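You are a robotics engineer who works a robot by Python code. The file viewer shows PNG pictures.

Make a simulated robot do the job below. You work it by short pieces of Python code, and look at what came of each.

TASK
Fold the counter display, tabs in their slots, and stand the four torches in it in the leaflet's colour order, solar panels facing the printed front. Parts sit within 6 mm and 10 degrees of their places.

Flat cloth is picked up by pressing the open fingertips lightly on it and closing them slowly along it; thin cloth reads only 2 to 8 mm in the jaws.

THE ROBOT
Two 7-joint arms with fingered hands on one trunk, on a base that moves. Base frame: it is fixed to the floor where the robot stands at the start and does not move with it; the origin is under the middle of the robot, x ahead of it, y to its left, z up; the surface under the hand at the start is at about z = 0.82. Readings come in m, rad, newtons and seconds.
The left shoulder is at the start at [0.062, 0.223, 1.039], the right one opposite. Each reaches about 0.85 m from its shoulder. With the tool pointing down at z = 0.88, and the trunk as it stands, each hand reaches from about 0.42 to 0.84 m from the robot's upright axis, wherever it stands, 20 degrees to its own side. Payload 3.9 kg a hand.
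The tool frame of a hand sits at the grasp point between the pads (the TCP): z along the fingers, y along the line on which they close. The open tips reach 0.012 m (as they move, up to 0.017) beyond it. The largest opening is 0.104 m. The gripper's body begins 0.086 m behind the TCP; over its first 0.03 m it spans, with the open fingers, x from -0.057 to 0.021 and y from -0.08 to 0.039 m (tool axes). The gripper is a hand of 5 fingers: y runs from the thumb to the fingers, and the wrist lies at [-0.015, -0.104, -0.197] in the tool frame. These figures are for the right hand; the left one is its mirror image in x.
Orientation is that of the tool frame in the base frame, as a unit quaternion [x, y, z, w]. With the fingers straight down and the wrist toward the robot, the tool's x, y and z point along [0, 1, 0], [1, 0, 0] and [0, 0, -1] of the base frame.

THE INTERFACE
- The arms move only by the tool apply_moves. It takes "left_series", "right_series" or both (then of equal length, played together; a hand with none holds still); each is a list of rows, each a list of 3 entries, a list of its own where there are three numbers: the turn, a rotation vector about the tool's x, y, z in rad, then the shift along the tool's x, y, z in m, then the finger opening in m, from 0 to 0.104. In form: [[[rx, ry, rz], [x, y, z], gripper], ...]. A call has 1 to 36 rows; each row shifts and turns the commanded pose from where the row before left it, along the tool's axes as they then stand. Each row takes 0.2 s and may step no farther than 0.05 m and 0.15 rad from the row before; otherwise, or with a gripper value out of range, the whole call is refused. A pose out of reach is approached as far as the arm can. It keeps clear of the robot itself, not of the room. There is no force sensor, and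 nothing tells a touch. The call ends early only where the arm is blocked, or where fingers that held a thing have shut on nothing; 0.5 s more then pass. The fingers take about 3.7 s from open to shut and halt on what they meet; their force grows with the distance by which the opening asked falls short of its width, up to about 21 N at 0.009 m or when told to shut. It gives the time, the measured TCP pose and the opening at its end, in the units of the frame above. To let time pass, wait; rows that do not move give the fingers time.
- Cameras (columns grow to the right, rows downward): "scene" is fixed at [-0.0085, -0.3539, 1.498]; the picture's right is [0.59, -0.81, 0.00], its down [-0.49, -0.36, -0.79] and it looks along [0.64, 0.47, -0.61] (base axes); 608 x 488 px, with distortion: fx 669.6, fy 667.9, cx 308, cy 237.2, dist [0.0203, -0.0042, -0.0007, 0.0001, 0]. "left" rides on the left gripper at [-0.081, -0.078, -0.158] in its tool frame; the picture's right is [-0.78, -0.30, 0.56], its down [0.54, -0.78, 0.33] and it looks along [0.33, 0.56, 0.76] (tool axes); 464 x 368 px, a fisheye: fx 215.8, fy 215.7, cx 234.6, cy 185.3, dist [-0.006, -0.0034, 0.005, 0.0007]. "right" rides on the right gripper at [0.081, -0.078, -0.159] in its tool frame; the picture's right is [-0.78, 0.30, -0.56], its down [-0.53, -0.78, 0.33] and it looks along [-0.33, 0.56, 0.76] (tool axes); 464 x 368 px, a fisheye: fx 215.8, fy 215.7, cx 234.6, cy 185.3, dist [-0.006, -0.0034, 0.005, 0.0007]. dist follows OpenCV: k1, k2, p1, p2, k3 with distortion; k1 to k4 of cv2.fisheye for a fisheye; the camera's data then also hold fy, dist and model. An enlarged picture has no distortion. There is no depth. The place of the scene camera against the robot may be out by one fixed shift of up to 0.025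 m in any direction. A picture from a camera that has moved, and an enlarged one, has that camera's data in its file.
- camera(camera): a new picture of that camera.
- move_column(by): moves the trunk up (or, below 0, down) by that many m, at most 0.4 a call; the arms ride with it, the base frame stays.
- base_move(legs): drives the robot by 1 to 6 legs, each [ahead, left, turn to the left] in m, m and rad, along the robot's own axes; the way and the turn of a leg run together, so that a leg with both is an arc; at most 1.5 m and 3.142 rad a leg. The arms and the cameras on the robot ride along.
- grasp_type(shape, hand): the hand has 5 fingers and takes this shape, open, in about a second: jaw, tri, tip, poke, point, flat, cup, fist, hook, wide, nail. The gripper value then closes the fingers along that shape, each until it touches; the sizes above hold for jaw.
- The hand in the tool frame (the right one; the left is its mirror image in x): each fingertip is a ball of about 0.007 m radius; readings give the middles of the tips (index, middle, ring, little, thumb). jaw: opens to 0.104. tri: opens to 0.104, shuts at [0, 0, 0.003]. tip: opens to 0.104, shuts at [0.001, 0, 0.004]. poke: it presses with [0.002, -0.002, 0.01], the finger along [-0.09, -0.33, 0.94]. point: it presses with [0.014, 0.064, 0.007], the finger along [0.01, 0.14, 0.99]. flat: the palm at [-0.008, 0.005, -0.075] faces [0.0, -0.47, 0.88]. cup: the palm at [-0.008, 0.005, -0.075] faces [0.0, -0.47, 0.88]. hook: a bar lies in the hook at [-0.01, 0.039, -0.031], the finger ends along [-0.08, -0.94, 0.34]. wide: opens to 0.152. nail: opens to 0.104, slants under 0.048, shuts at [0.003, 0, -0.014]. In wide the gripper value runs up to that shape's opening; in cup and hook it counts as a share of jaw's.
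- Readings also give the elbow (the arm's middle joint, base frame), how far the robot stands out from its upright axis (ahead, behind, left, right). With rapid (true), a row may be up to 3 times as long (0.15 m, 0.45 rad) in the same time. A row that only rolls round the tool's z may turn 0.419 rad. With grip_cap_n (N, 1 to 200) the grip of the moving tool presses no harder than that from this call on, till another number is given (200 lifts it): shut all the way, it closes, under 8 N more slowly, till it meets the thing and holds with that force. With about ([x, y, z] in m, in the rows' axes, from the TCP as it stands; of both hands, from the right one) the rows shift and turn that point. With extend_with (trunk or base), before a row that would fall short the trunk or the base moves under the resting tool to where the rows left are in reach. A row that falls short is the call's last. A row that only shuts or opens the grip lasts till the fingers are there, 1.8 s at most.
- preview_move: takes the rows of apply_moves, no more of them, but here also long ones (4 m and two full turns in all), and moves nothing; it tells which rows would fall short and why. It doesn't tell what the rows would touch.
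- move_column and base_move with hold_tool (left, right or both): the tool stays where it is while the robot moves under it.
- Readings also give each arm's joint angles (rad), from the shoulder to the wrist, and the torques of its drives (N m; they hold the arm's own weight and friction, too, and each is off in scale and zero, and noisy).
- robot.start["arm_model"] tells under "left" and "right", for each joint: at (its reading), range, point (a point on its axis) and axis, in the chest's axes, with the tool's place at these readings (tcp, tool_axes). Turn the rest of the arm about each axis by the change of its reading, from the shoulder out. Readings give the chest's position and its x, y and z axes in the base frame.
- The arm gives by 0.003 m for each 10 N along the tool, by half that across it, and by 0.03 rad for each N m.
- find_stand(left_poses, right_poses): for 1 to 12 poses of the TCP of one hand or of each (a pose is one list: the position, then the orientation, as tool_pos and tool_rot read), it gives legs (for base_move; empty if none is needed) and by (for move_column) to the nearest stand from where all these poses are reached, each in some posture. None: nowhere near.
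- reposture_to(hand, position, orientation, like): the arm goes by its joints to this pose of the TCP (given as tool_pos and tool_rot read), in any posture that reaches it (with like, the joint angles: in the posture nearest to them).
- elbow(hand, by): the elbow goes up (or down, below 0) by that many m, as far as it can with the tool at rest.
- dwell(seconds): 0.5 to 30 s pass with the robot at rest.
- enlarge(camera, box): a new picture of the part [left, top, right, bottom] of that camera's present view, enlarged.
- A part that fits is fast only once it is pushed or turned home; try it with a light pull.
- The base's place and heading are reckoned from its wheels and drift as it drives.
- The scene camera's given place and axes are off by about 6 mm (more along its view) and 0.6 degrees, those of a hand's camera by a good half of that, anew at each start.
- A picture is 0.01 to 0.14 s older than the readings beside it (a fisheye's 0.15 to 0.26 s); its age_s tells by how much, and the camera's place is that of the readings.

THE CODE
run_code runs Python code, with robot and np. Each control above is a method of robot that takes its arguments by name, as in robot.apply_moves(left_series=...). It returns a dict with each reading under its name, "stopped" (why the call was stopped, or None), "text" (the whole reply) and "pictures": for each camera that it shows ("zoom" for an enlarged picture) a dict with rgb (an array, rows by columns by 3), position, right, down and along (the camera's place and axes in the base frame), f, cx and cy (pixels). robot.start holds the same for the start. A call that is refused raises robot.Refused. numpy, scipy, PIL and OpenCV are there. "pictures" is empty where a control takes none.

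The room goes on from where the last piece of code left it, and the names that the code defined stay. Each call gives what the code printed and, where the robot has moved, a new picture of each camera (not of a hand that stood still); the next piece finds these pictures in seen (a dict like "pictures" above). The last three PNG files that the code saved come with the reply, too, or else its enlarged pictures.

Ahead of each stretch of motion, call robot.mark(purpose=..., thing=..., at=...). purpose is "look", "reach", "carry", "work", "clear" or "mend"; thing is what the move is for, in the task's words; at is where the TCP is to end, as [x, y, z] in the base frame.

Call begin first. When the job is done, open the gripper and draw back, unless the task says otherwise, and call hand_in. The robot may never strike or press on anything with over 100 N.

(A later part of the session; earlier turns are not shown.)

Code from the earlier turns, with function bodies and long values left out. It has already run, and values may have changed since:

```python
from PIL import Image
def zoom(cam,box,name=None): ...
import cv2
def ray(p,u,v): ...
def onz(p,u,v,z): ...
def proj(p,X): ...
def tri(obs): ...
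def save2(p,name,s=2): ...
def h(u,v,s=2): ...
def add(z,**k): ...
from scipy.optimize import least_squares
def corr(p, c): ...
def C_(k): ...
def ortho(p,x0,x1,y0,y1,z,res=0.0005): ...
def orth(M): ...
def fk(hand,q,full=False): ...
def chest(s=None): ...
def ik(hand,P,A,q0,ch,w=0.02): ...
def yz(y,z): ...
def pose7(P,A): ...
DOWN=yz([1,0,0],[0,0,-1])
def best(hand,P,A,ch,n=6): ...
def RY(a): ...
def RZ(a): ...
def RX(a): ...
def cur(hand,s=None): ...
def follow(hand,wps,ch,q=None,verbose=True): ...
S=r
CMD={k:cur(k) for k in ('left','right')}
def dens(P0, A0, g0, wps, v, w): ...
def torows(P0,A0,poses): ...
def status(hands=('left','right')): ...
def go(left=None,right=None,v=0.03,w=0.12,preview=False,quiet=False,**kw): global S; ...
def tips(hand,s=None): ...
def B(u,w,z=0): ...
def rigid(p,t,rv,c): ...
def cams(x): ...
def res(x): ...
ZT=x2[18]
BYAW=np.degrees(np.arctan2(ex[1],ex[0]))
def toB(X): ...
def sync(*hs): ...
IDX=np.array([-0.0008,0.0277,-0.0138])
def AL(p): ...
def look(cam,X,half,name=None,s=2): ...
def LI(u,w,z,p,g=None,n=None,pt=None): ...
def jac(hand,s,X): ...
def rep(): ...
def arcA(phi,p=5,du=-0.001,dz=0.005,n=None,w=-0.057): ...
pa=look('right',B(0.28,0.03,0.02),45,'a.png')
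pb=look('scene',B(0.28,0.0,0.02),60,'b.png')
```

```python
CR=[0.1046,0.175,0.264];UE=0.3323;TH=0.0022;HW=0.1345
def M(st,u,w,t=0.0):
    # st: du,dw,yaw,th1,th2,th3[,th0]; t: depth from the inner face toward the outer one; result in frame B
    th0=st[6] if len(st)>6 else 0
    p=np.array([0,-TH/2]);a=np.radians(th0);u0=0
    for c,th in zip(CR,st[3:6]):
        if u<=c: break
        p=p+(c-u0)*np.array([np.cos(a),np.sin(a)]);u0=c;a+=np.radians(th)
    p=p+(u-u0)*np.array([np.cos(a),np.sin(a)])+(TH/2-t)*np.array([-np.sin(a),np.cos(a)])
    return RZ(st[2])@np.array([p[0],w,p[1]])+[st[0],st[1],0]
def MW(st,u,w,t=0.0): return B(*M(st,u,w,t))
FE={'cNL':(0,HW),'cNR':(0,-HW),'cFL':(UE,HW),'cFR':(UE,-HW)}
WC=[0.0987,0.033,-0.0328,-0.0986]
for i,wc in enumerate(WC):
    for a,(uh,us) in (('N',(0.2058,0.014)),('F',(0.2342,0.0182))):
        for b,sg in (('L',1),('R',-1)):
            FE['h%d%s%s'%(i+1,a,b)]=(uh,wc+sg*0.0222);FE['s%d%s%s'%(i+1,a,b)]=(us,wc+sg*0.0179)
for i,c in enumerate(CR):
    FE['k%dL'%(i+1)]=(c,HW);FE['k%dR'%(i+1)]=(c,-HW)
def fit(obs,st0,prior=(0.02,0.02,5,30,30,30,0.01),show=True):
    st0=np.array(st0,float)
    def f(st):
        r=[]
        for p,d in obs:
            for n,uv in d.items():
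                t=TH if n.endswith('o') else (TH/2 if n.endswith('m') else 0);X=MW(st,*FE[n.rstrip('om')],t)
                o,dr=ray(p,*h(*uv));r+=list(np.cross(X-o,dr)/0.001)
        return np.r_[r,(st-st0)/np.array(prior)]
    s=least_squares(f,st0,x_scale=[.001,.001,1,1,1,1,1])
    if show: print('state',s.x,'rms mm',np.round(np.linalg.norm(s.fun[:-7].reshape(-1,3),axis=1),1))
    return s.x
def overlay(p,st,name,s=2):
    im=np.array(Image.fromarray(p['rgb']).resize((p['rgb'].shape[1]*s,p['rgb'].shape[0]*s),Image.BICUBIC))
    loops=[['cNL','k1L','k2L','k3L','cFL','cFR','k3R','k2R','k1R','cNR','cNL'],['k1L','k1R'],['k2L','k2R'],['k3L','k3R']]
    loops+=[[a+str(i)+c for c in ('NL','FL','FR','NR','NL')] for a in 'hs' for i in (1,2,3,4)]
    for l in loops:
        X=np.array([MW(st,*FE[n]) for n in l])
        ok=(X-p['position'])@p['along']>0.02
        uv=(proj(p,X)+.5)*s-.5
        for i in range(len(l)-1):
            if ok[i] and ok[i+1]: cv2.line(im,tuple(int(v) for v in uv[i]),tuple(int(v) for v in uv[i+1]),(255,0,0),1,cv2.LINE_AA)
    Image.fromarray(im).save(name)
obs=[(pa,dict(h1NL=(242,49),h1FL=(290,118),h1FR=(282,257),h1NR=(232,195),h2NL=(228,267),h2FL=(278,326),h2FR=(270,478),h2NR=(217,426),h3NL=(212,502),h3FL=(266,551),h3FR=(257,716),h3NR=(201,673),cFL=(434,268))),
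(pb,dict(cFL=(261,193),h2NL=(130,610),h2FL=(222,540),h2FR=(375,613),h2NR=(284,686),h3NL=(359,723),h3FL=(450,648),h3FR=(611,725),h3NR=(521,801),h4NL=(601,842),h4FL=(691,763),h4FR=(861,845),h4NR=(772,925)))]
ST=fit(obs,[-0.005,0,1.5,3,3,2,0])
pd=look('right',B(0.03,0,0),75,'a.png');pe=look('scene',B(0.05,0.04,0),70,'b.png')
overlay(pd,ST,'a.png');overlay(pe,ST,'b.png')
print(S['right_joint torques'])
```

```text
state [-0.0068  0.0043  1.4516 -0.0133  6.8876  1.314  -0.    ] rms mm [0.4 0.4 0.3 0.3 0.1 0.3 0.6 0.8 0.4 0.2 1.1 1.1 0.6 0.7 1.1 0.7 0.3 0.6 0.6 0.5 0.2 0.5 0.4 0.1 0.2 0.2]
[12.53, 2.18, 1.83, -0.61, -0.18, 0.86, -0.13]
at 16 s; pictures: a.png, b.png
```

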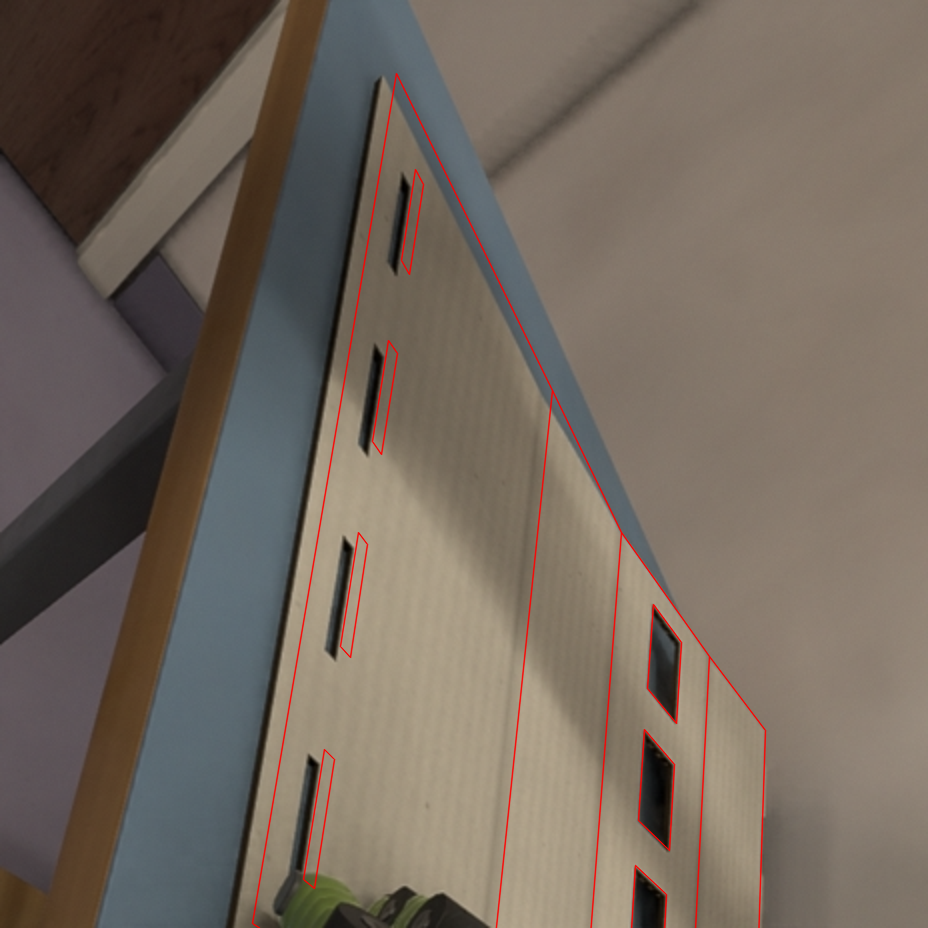

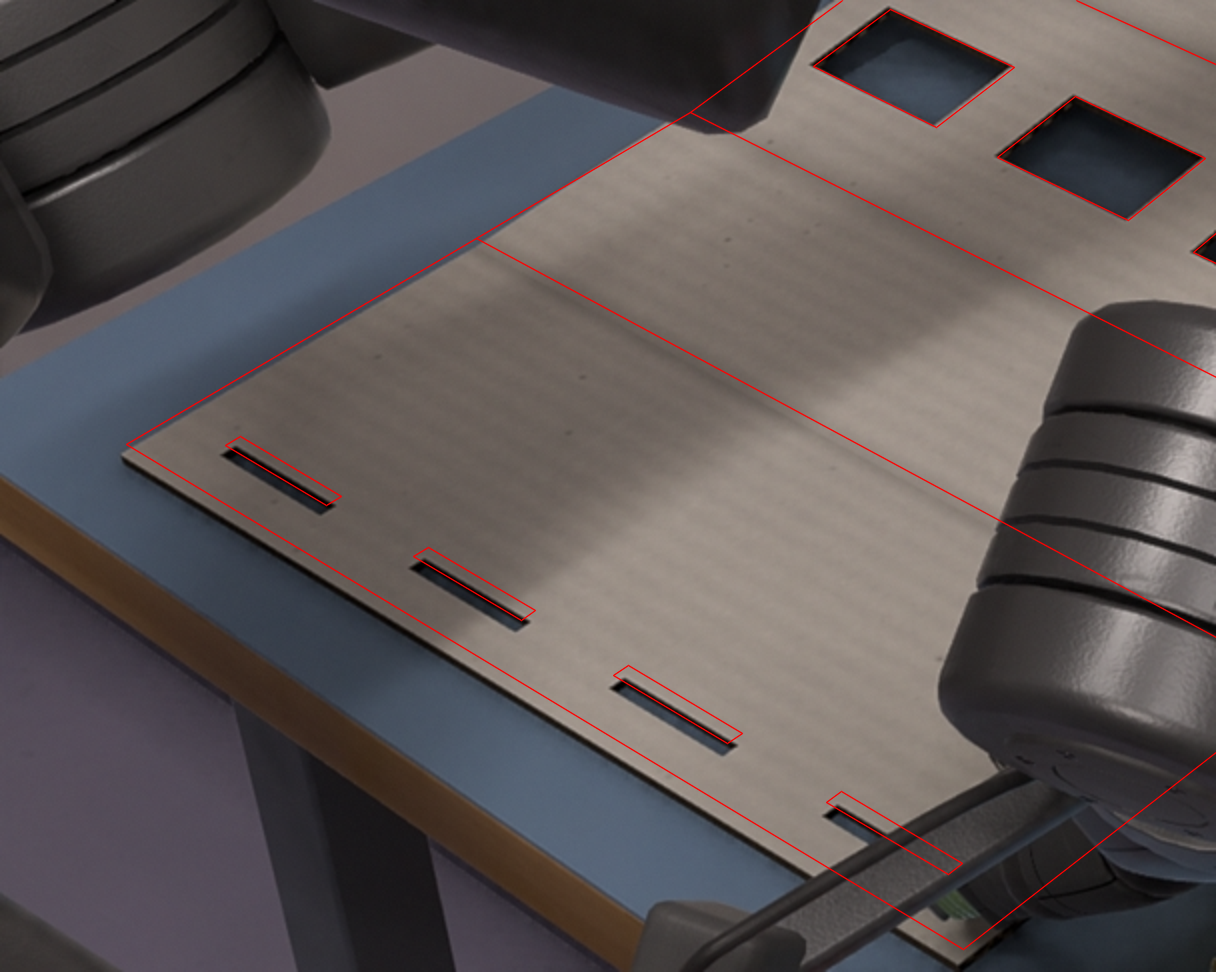

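```python
def fit(obs,st0,prior=(0.02,0.02,5,30,30,30,0.01),show=True):
    st0=np.array(st0,float)
    keys=sorted({tuple(np.round(p['position'],3)) for p,_ in obs});nk=len(keys)
    def f(x):
        st=x[:7];G=x[7:].reshape(nk,6);r=[]
        for p,d in obs:
            g=G[keys.index(tuple(np.round(p['position'],3)))];p=rigid(p,g[:3],g[3:],p['position'])
            for n,uv in d.items():
                t=TH if n.endswith('o') else (TH/2 if n.endswith('m') else 0);X=MW(st,*FE[n.rstrip('om')],t)
                o,dr=ray(p,*h(*uv));r+=list(np.cross(X-o,dr)/0.0005)
        sg=np.array([[.0005]*3+[.0005]*3 if k[2]>1.4 else [.0012]*3+[.003]*3 for k in keys])
        f.n=len(r)
        return np.r_[r,(st-st0)/np.array(prior),(G/sg).ravel()]
    s=least_squares(f,np.r_[st0,np.zeros(6*nk)],x_scale=[.001,.001,1,1,1,1,1]+[.001]*(6*nk))
    if show: print('state',s.x[:7],'+-',np.sqrt(np.diag(np.linalg.inv(s.jac.T@s.jac)))[:7],'res mm',np.round(np.linalg.norm(s.fun[:f.n].reshape(-1,3),axis=1)/2,1))
    return s.x[:7]
obs+=[(pe,dict(cNL=(121,455),s1NL=(220,455),s1FR=(336,506),s2NL=(409,568),s2FR=(531,622),s3NL=(609,688),s3FR=(738,745),s4NL=(822,816))),(pd,dict(cNL=(383,76),s1NL=(403,172),s1FR=(396,276),s2NL=(376,344),s2FR=(367,457),s3NL=(344,536),s3FR=(334,661),s4NL=(309,754)))]
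ST=fit(obs,ST)
print(M(ST,UE,-0.06),toB(tips('left')[0]))
def force(hand,s,base,X):
    J=jac(hand,s,X);d=np.array(s[hand+'_joint torques'])-np.array(base);W=1/np.array([.7,.5,.4,.2,.08,.08,.04])
    return -np.linalg.lstsq(J*W[:,None],d*W,rcond=None)[0]
print(force('left',S,[17,1.6,6.2,3,-.22,.57,.05],tips('left')[0]),force('right',S,[16.8,0.1,5.5,0.8,-1.22,-0.26,0.06],tips('right')[:2].mean(0)))
```

```text
state [-0.0101  0.0018  1.3162  2.8079  3.9486  1.1956  0.    ] +- [0.0007 0.0007 0.0726 0.3687 0.7961 0.879  0.01  ] res mm [0.1 0.4 0.  0.  0.1 0.2 0.1 0.4 0.2 0.5 0.1 0.2 0.4 0.3 0.3 0.  0.2 0.1 0.1 0.1 0.1 0.2 0.2 0.2 0.2 0.  0.3 0.2 0.2 0.1 0.1 0.1 0.2 0.1 0.2 0.2 0.1
 0.4 0.2 0.2 0.4 0.1]
[ 0.322  -0.0506  0.0234] [ 0.3279 -0.0555  0.0308]
[8.335  0.7522 0.4252] [-2.489  -0.3945  9.7924]
at 16 s; pictures: none, as the robot has not moved
```

```python
def AB(st,p): return RZ(BYAW+st[2])@RY(p)@DOWN
def stw(st,*th): return np.r_[st[:3],th,0]
def hook(th,p,n=None,off=(0.0039,0,0.0049),wb=-0.0664):
    e=M(stw(ST,*th),UE,wb)+off;return LI(*e,p,n=n)
robot.mark(purpose='work',thing='counter display',at=[float(v) for v in hook((20,17,5),12)[0]])
go([hook((6,7,2),8,1),hook((9,10,3),9,1),hook((12,12,3.5),10,1),hook((15,14,4),11,1),hook((18,16,4.5),12,1),hook((20,17,5),12,1)])
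rep()
TL=[17,1.6,6.2,3,-.22,.57,.05];TR=[16.8,0.1,5.5,0.8,-1.22,-0.26,0.06]
def forces(): print('F left',force('left',S,TL,tips('left')[0]),'F right',force('right',S,TR,tips('right')[:2].mean(0)))
forces()
pa=look('right',B(0.17,0.03,0.04),85,'a.png');pb=look('scene',B(0.22,0.03,0.05),90,'b.png');pc=look('left',tips('left')[0],35,'c.png')
```

```text
t 17.7
left pos [0.7306 0.2318 0.9422] err mm [-0.1  0.6  0.4] rot err [-0.01  0.26  0.22] grip 0.0398 
  q [1.682, 0.522, -0.986, 1.192, 1.059, -1.665, 0.471] tau [17.36, 0.9, 6.53, 2.47, -0.17, 0.36, 0.03]
[-0.0009, 0.0271, -0.0141] [-0.0009, -0.0276, -0.0148]
[[ 0.2865 -0.0572  0.1286]
 [ 0.2332 -0.0575  0.1409]] [[ 0.044  -0.1111  0.0066]
 [ 0.0667 -0.1083  0.0078]]
F left [ 0.6124 -0.3286  0.4745] F right [-0.9944 -0.7433  8.8473]
at 18 s; pictures: scene, right, left, a.png, b.png, c.png
```

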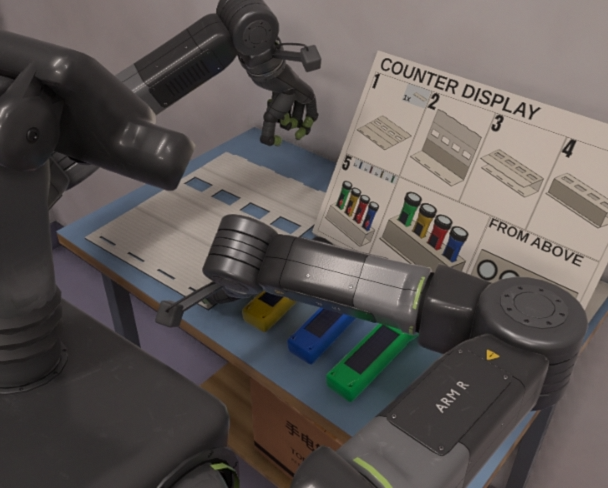

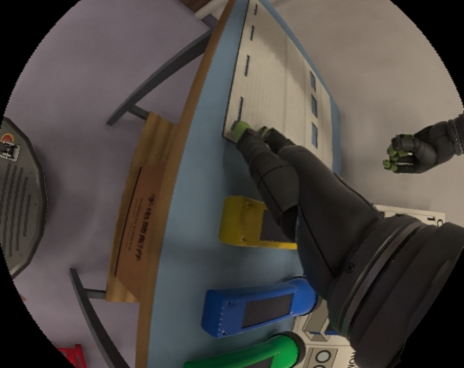

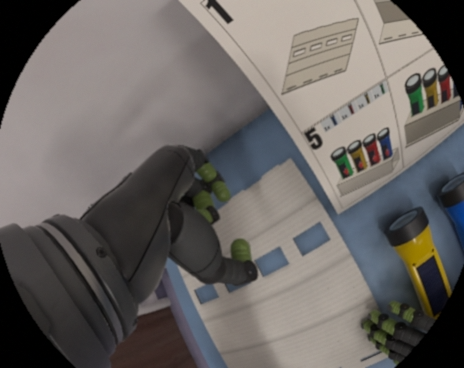

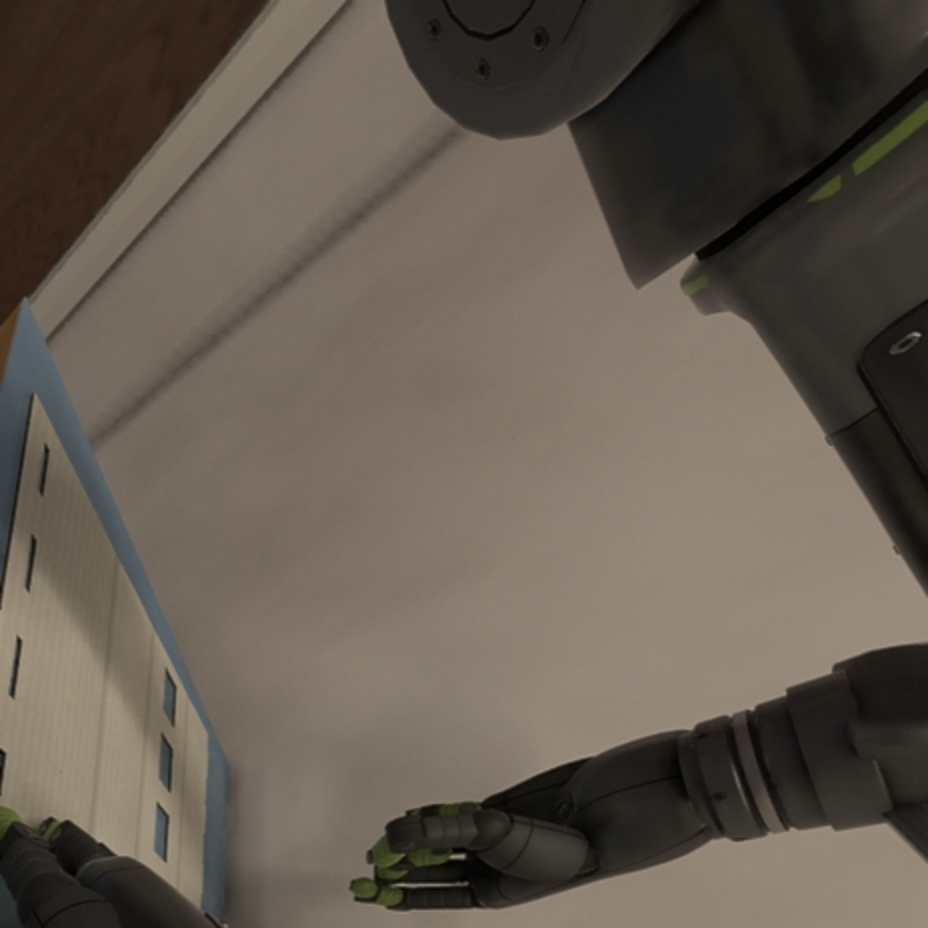

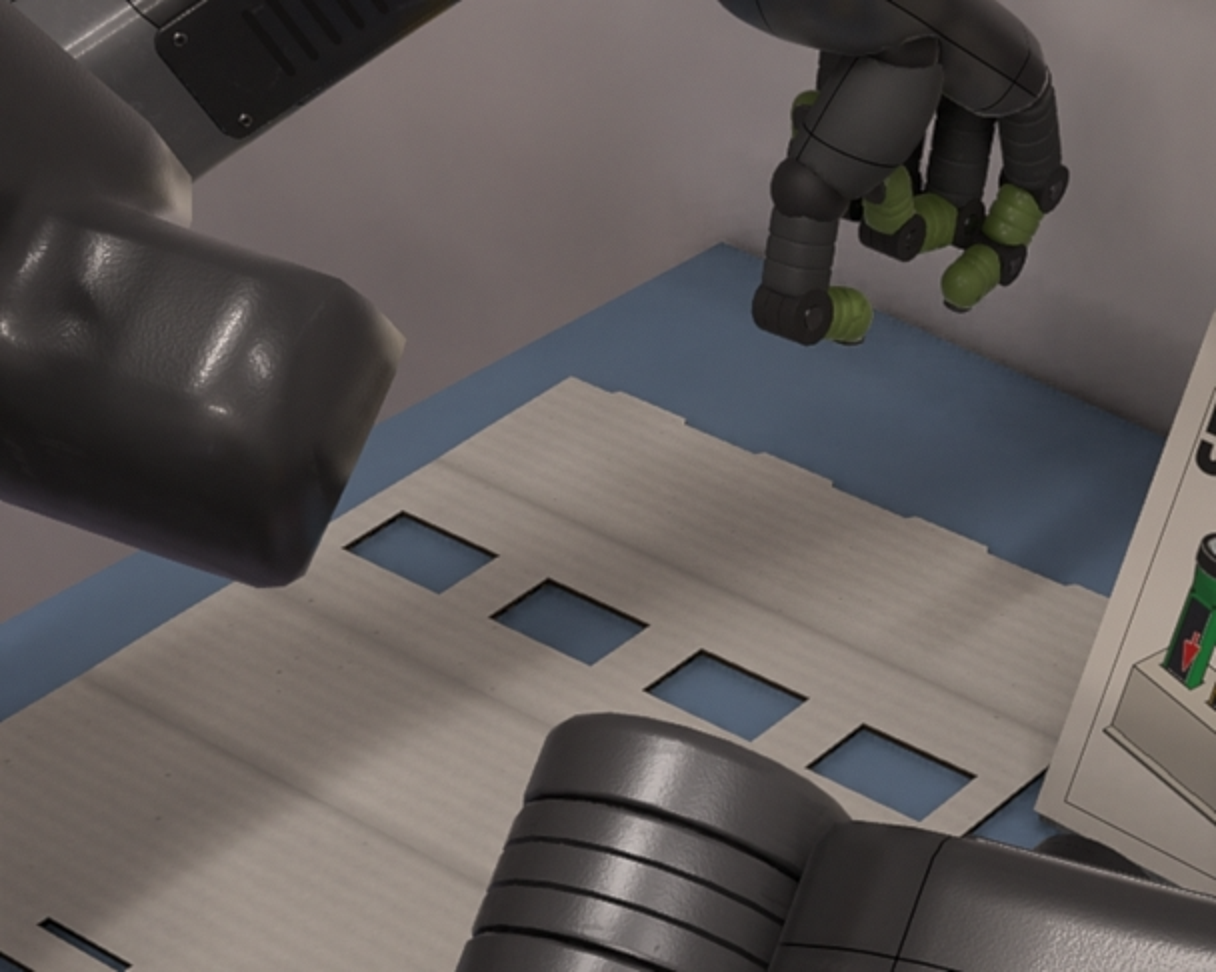

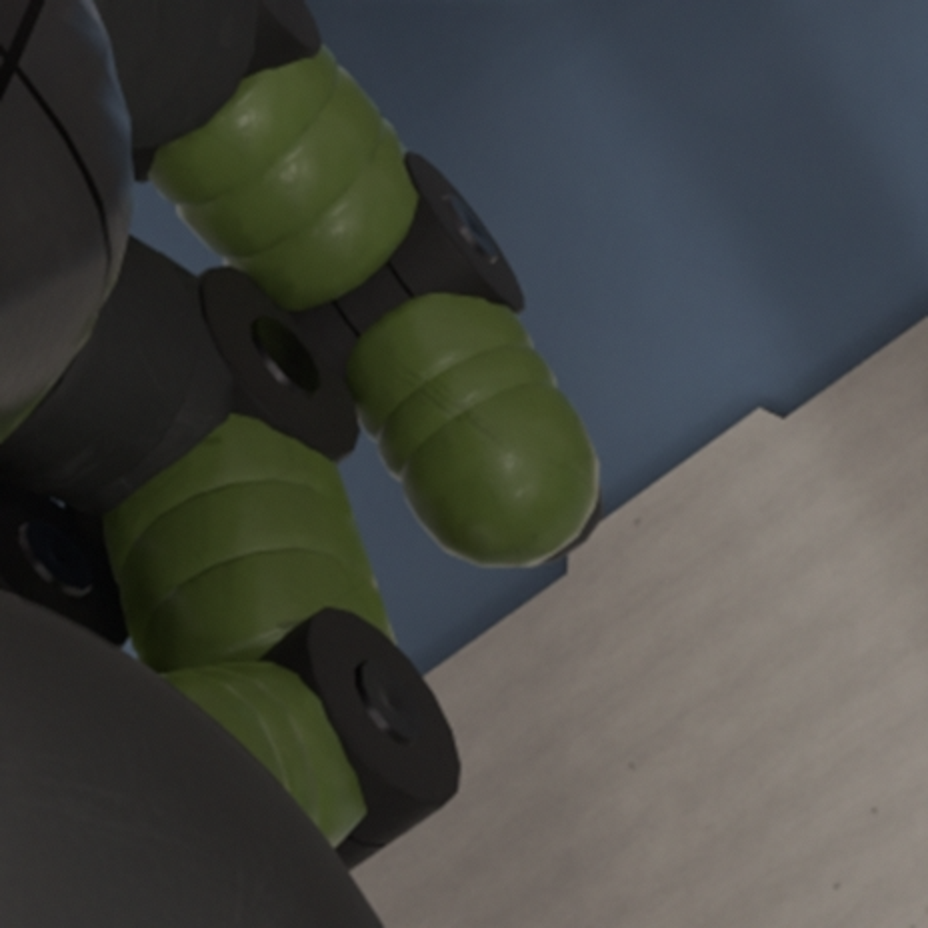

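```python
obs=[(pb,dict(cFL=(571,376),h1NL=(342,548),h1FL=(403,510),h1FR=(499,555),h1NR=(439,594),h2NL=(488,617),h2FL=(549,578),h2FR=(651,625),h2NR=(590,666),h3NL=(642,690),h3FL=(703,649),h3FR=(810,698),h4NL=(805,767),h4FL=(865,723),h4FR=(977,776),h4NR=(919,820),s1NL=(38,925),s1FL=(49,917))),(pa,dict(cNL=(34,394),cFL=(208,736)))]
ST=fit(obs,stw(ST,0,0,0),prior=(0.02,0.02,5,.1,.1,.1,0.01))
pa=look('left',B(0.26,0.16,0),45,'a.png');pb=look('scene',B(0.31,0.15,0),50,'b.png')
```

```text
state [ 0.0076 -0.0084  7.4847  1.1662  0.4251  0.0131  0.0191] +- [0.0008 0.0009 0.0877 0.0871 0.0936 0.0983 0.01  ] res mm [10.7  7.6  6.8  4.4  6.2  5.7  3.1  3.3  6.3  6.7  3.8  6.4  9.5  7.3 10.6 12.  31.3 31.6  5.1  4.4]
at 18 s; pictures: a.png, b.png
```

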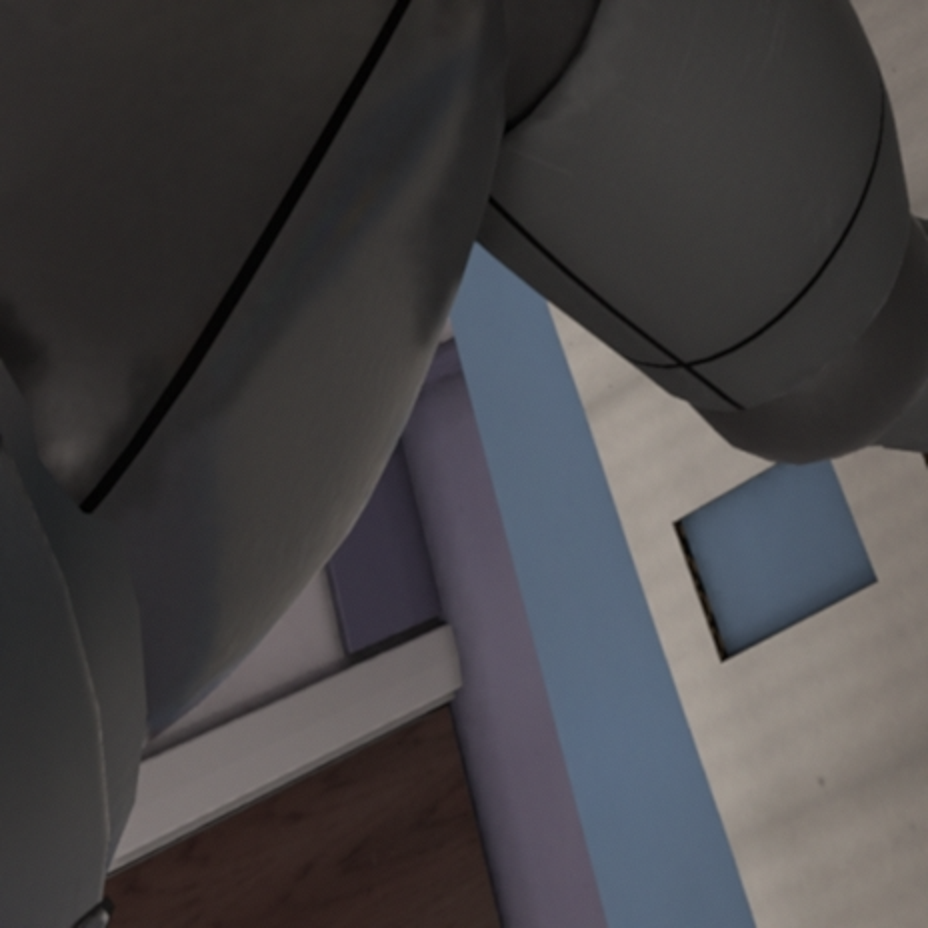

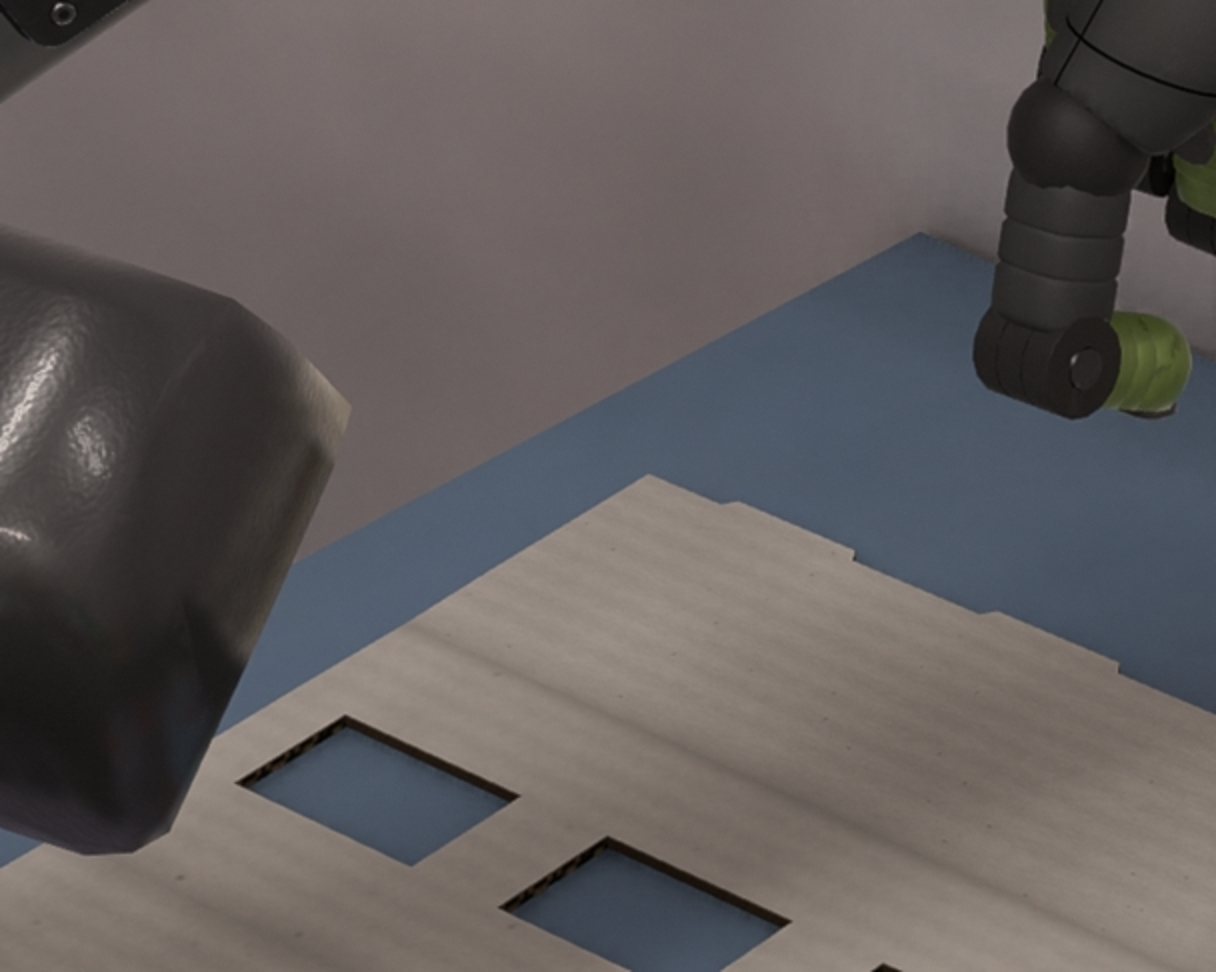

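```python
d=obs[0][1];d['s2NL']=d.pop('s1NL');d['s2FL']=d.pop('s1FL')
ST=fit(obs,[-0.01,0.002,1.3,0,0,0,0],prior=(0.02,0.02,5,.1,.1,.1,0.01))
print([toB(onz(pa,*h(*p),ZT-TH)) for p in [(452,318),(607,925)]],[toB(onz(pa,*h(*p),ZT)) for p in [(549,305),(756,925)]])
print([toB(onz(pb,*h(*p),ZT-TH)) for p in [(297,562),(920,233)]],[toB(onz(pb,*h(*p),ZT)) for p in [(648,474),(216,736)]],M(ST,UE,HW))
PIV=toB(tips('right')[:2].mean(0));PIV[2]=0;print(PIV)
def swv(st,a):
    s2=np.array(st,float);s2[:2]=(PIV+RZ(a)@(np.r_[st[:2],0]-PIV))[:2];s2[2]+=a;return s2
for a in (12,13,14,15): print(a,M(swv(ST,a),UE,HW),M(swv(ST,a),0,HW),M(swv(ST,a),0,-HW))
def LB(st,u,w,z,p,g=None,n=None,pt=None,yaw=0):
    pt=IDX if pt is None else pt
    A=RZ(yaw)@AB(st,p);t=(B(*(RZ(st[2])@np.array([u,w,z])+[st[0],st[1],0]))-A@pt,A,g)
    return t+(n,) if n else t
L=[LB(ST,UE+0.015,0.10,0.016,3,n=6),LB(ST,UE+0.014,0.10,0.0035,3,n=2),LB(ST,UE+0.006,0.10,0.0035,3,n=2)]+[LB(swv(ST,a),UE+0.006,0.10,0.0035,3,n=1) for a in np.linspace(2,14,7)]
go(L+[LB(swv(ST,14),UE+0.014,0.124,-0.01,23),LB(swv(ST,14),UE-0.007,0.124,-0.01,23)],preview=True);
```

```text
state [-0.0086 -0.0002  2.3819  0.033   0.0258  0.0163  0.0004] +- [0.0008 0.0009 0.0852 0.0866 0.0935 0.0983 0.01  ] res mm [0.3 0.1 0.1 0.4 0.3 0.  0.3 0.1 0.4 0.1 0.5 0.1 0.  0.5 0.3 0.5 0.2 0.1 0.2 0.1]
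[array([ 0.2851,  0.1811, -0.0022]), array([ 0.1546,  0.1845, -0.0022])] [array([0.2754, 0.1482, 0.    ]), array([0.1458, 0.143 , 0.    ])]
[array([ 0.2537,  0.1803, -0.0022]), array([ 0.4263,  0.1766, -0.0022])] [array([0.318 , 0.1488, 0.    ]), array([0.1999, 0.144 , 0.    ])] [0.3178 0.148  0.0002]
[ 0.0554 -0.1097  0.    ]
12 [0.2585 0.1969 0.0002] [-0.0634  0.1143 -0.    ] [ 0.0034 -0.1462 -0.    ]
13 [0.2531 0.2004 0.0002] [-0.0673  0.1122 -0.    ] [ 0.0041 -0.1471 -0.    ]
14 [0.2477 0.2038 0.0002] [-0.0711  0.1101 -0.    ] [ 0.0048 -0.148  -0.    ]
15 [0.2422 0.2071 0.0002] [-0.0749  0.1078 -0.    ] [ 0.0054 -0.1489 -0.    ]
21 rows; every row is in reach
left fingertips at the last pose, as now bent (base frame): [[0.727, 0.48, 0.812], [0.71, 0.486, 0.855], [0.706, 0.501, 0.863], [0.705, 0.512, 0.869], [0.679, 0.468, 0.835]]
at 18 s; pictures: scene
```

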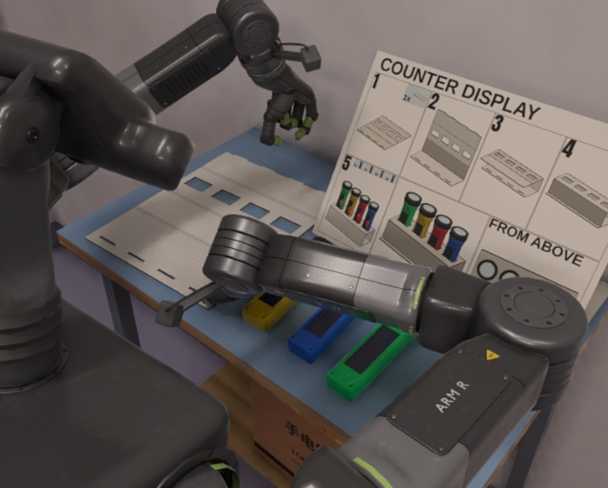

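```python
L=[LB(ST,UE+0.016,0.10,0.016,3,n=6),LB(ST,UE+0.015,0.10,0.004,3,n=2),LB(ST,UE+0.007,0.10,0.004,3,n=1)]+[LB(swv(ST,a),UE+0.007,0.10,0.004,3,n=1) for a in np.linspace(1.5,14,9)]
robot.mark(purpose='mend',thing='counter display',at=[float(v) for v in L[-1][0]])
go(L);rep();forces()
pa=look('right',B(0.1,0.05,0.0),95,'a.png');pb=look('scene',B(0.2,0.08,0.0),80,'b.png');pc=look('left',B(0.21,0.16,0),70,'c.png')
```

```text
t 21.8
left pos [0.7201 0.4549 0.8142] err mm [-0.5  0.5  0.9] rot err [-0.07  0.17  0.09] grip 0.0401 
  q [1.351, 0.955, -0.941, 1.269, 0.991, -1.236, 0.468] tau [11.66, 4.92, 6.28, 2.59, 0.1, -0.22, -0.06]
[-0.0009, 0.0271, -0.0141] [-0.0009, -0.0276, -0.0148]
[[0.2631 0.1729 0.0052]
 [0.2108 0.1575 0.0089]] [[ 0.0423 -0.1124  0.0048]
 [ 0.0667 -0.1101  0.0061]]
F left [ 4.0918 -0.2471  1.4223] F right [-0.2423 -0.5629 11.733 ]
at 22 s; pictures: scene, right, left, a.png, b.png, c.png
```

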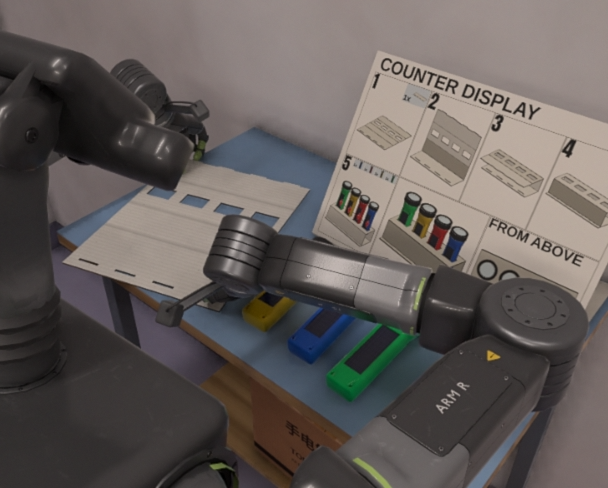

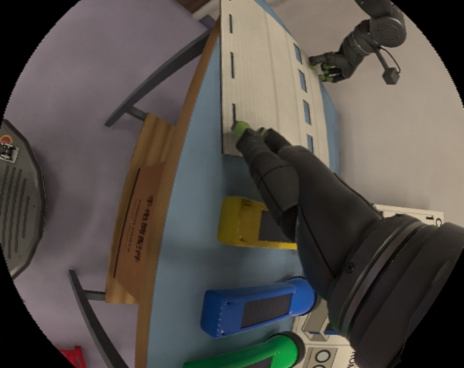

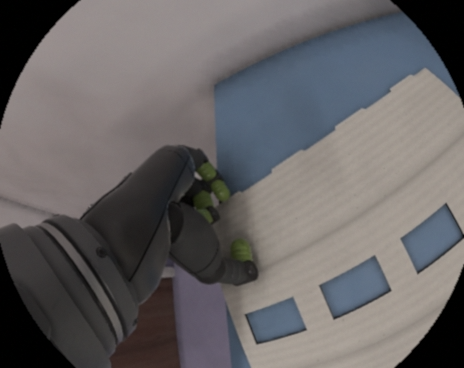

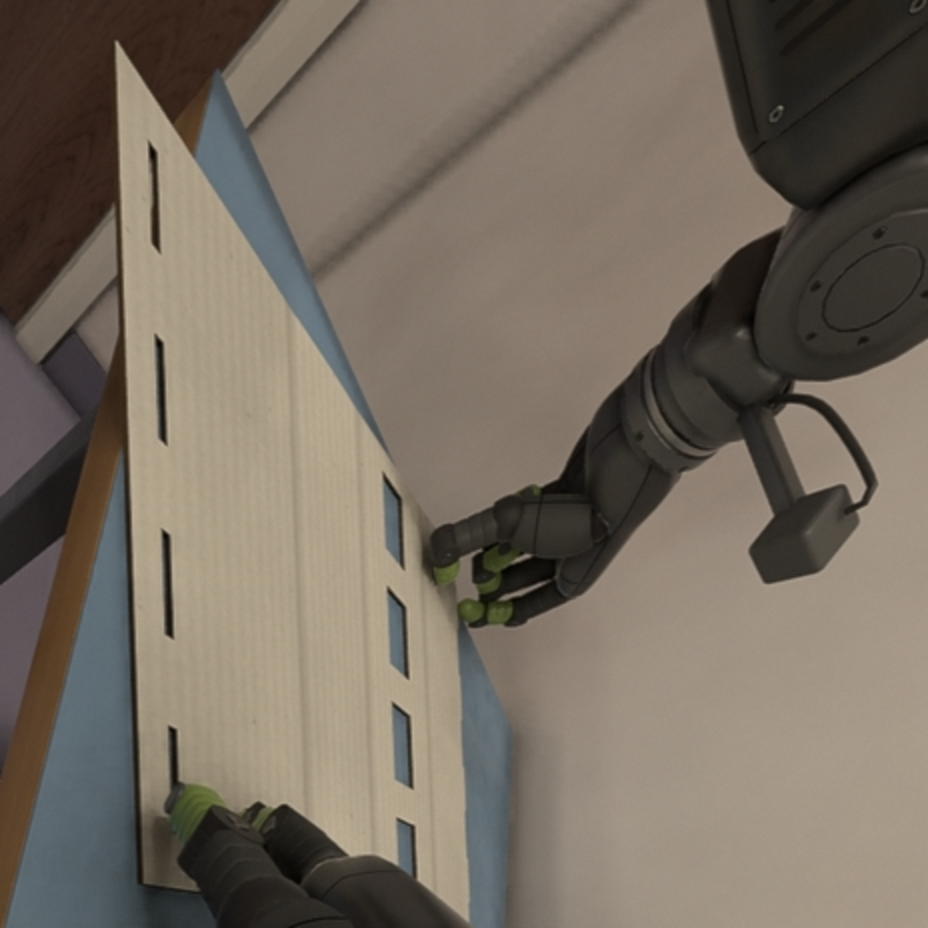

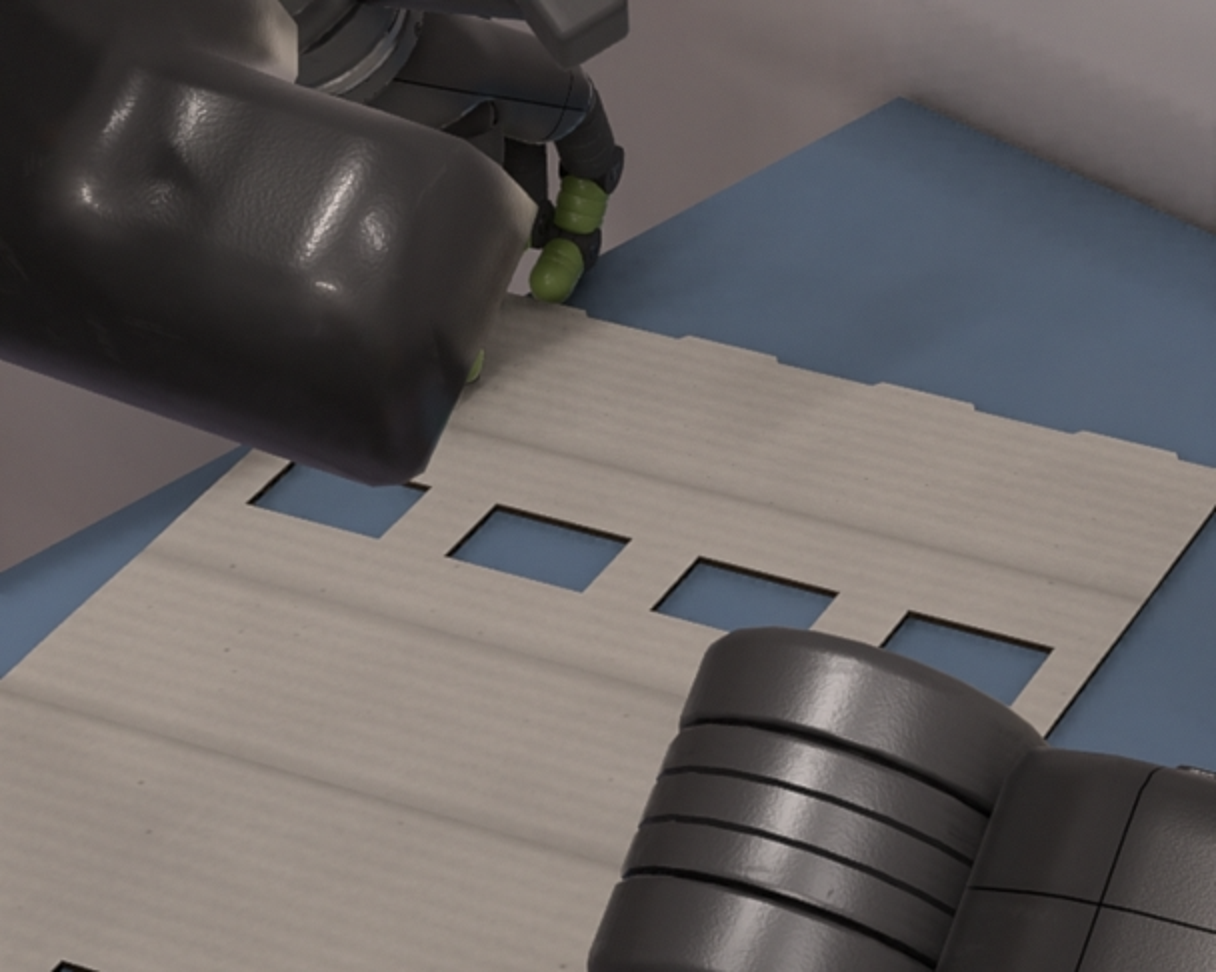

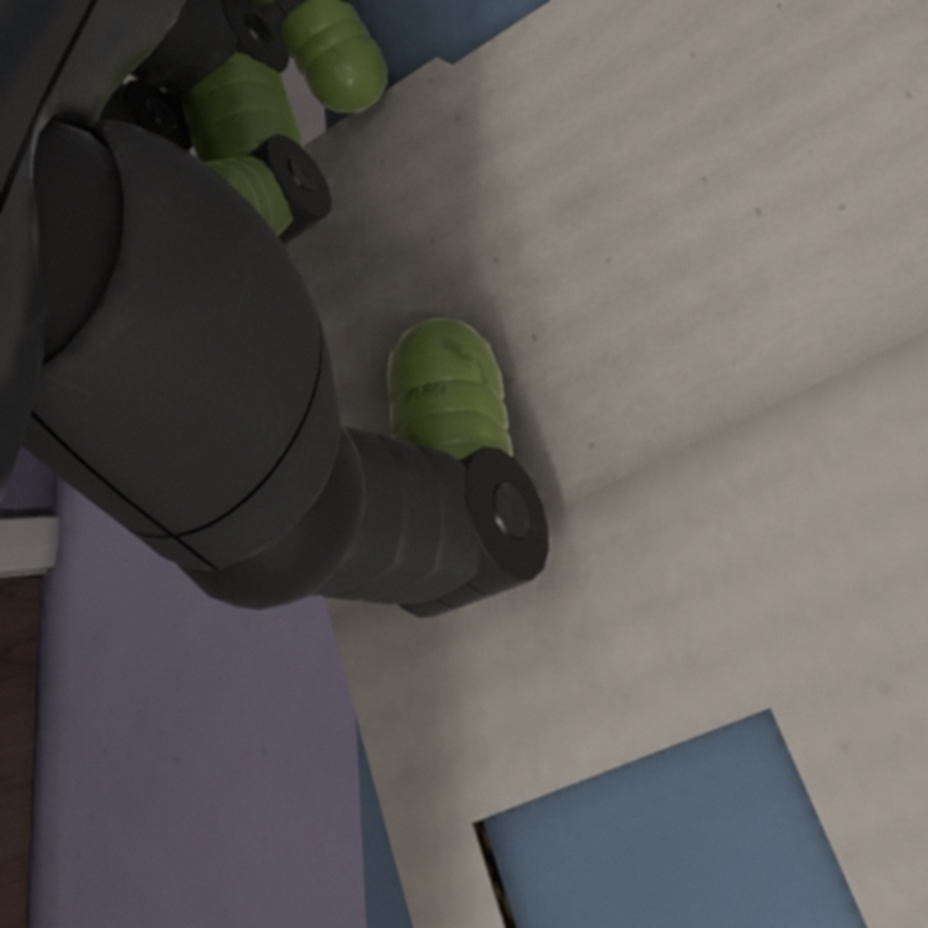

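```python
ST0=ST.copy()
obs=[(pb,dict(h1NL=(246,502),h1NR=(381,538),h2NL=(444,556),h2FL=(497,503),h2FR=(632,538),h2NR=(582,592),h3NL=(649,610),h3FL=(699,556),h3FR=(839,592),h4FL=(909,611),h4FR=(1054,648))),(pa,dict(cNL=(116,40),cNR=(143,883),h1NL=(383,472),h1FR=(405,571),h2NL=(387,586),h2FR=(410,681))),(pc,dict(h1FL=(472,823),h1FR=(771,708)))]
ST=fit(obs,swv(ST,14),prior=(0.02,0.02,5,.1,.1,.1,0.01))
print(M(ST,UE,HW),[toB(onz(pc,*h(*p),ZT-TH)) for p in [(327,120),(358,722),(366,925)]])
def toS(st,X): return (toB(X)-[st[0],st[1],0])@RZ(st[2])
print(toS(ST,tips('left')),toS(ST,tips('right')))
```

```text
state [-0.0349 -0.0183 16.2887  0.0297  0.0279  0.0163  0.0003] +- [0.0007 0.0008 0.1279 0.0945 0.0983 0.1    0.01  ] res mm [0.3 0.3 0.3 0.1 0.2 0.  0.1 0.1 0.1 0.3 0.1 0.1 0.  0.6 0.7 0.3 0.2 0.1 0.1]
[0.2464 0.204  0.0002] [array([ 0.2597,  0.1814, -0.0022]), array([ 0.168 ,  0.1831, -0.0022]), array([ 0.1439,  0.1839, -0.0022])]
[[0.3397 0.1    0.0052]
 [0.3101 0.1097 0.0399]
 [0.3081 0.1261 0.0475]
 [0.3066 0.1372 0.0538]
 [0.2851 0.0998 0.0089]] [[ 0.0476 -0.112   0.0048]
 [ 0.0718 -0.1166  0.0061]
 [ 0.0837 -0.132   0.0207]
 [ 0.084  -0.1593  0.0417]
 [-0.0023 -0.1181  0.0231]]
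at 22 s; pictures: none, as the robot has not moved
```

```python
L=[LB(ST,UE+0.014,0.115,0.007,10,n=2),LB(ST,UE+0.013,0.126,0.002,17,n=1),LB(ST,UE+0.012,0.126,-0.0105,23,n=2),LB(ST,UE-0.008,0.126,-0.0105,23,n=3),LB(ST,UE-0.009,0.126,0.012,20,n=3)]
robot.mark(purpose='reach',thing='counter display',at=[float(v) for v in L[-1][0]])
go(L);rep();forces()
pa=look('right',tips('left')[0],35,'a.png');pb=look('scene',tips('left')[0],40,'b.png');pc=look('left',tips('left')[0],45,'c.png')
```

```text
t 24.5
left pos [0.6944 0.4776 0.8313] err mm [-0.8  2.   1.2] rot err [0.13 0.04 0.22] grip 0.0417 
  q [1.504, 0.845, -0.939, 0.955, 1.087, -1.527, 0.237] tau [14.25, 1.13, 5.63, 3.67, 0.79, -0.39, 0.03]
[-0.0008, 0.0289, -0.013] [-0.0009, -0.0276, -0.0148]
[[0.24   0.1956 0.012 ]
 [0.1897 0.1805 0.033 ]] [[ 0.0433 -0.1118  0.0059]
 [ 0.0673 -0.1091  0.009 ]]
F left [4.0542 4.1005 1.6715] F right [-0.6353 -2.4047 11.5926]
at 24 s; pictures: scene, right, left, a.png, b.png, c.png
```

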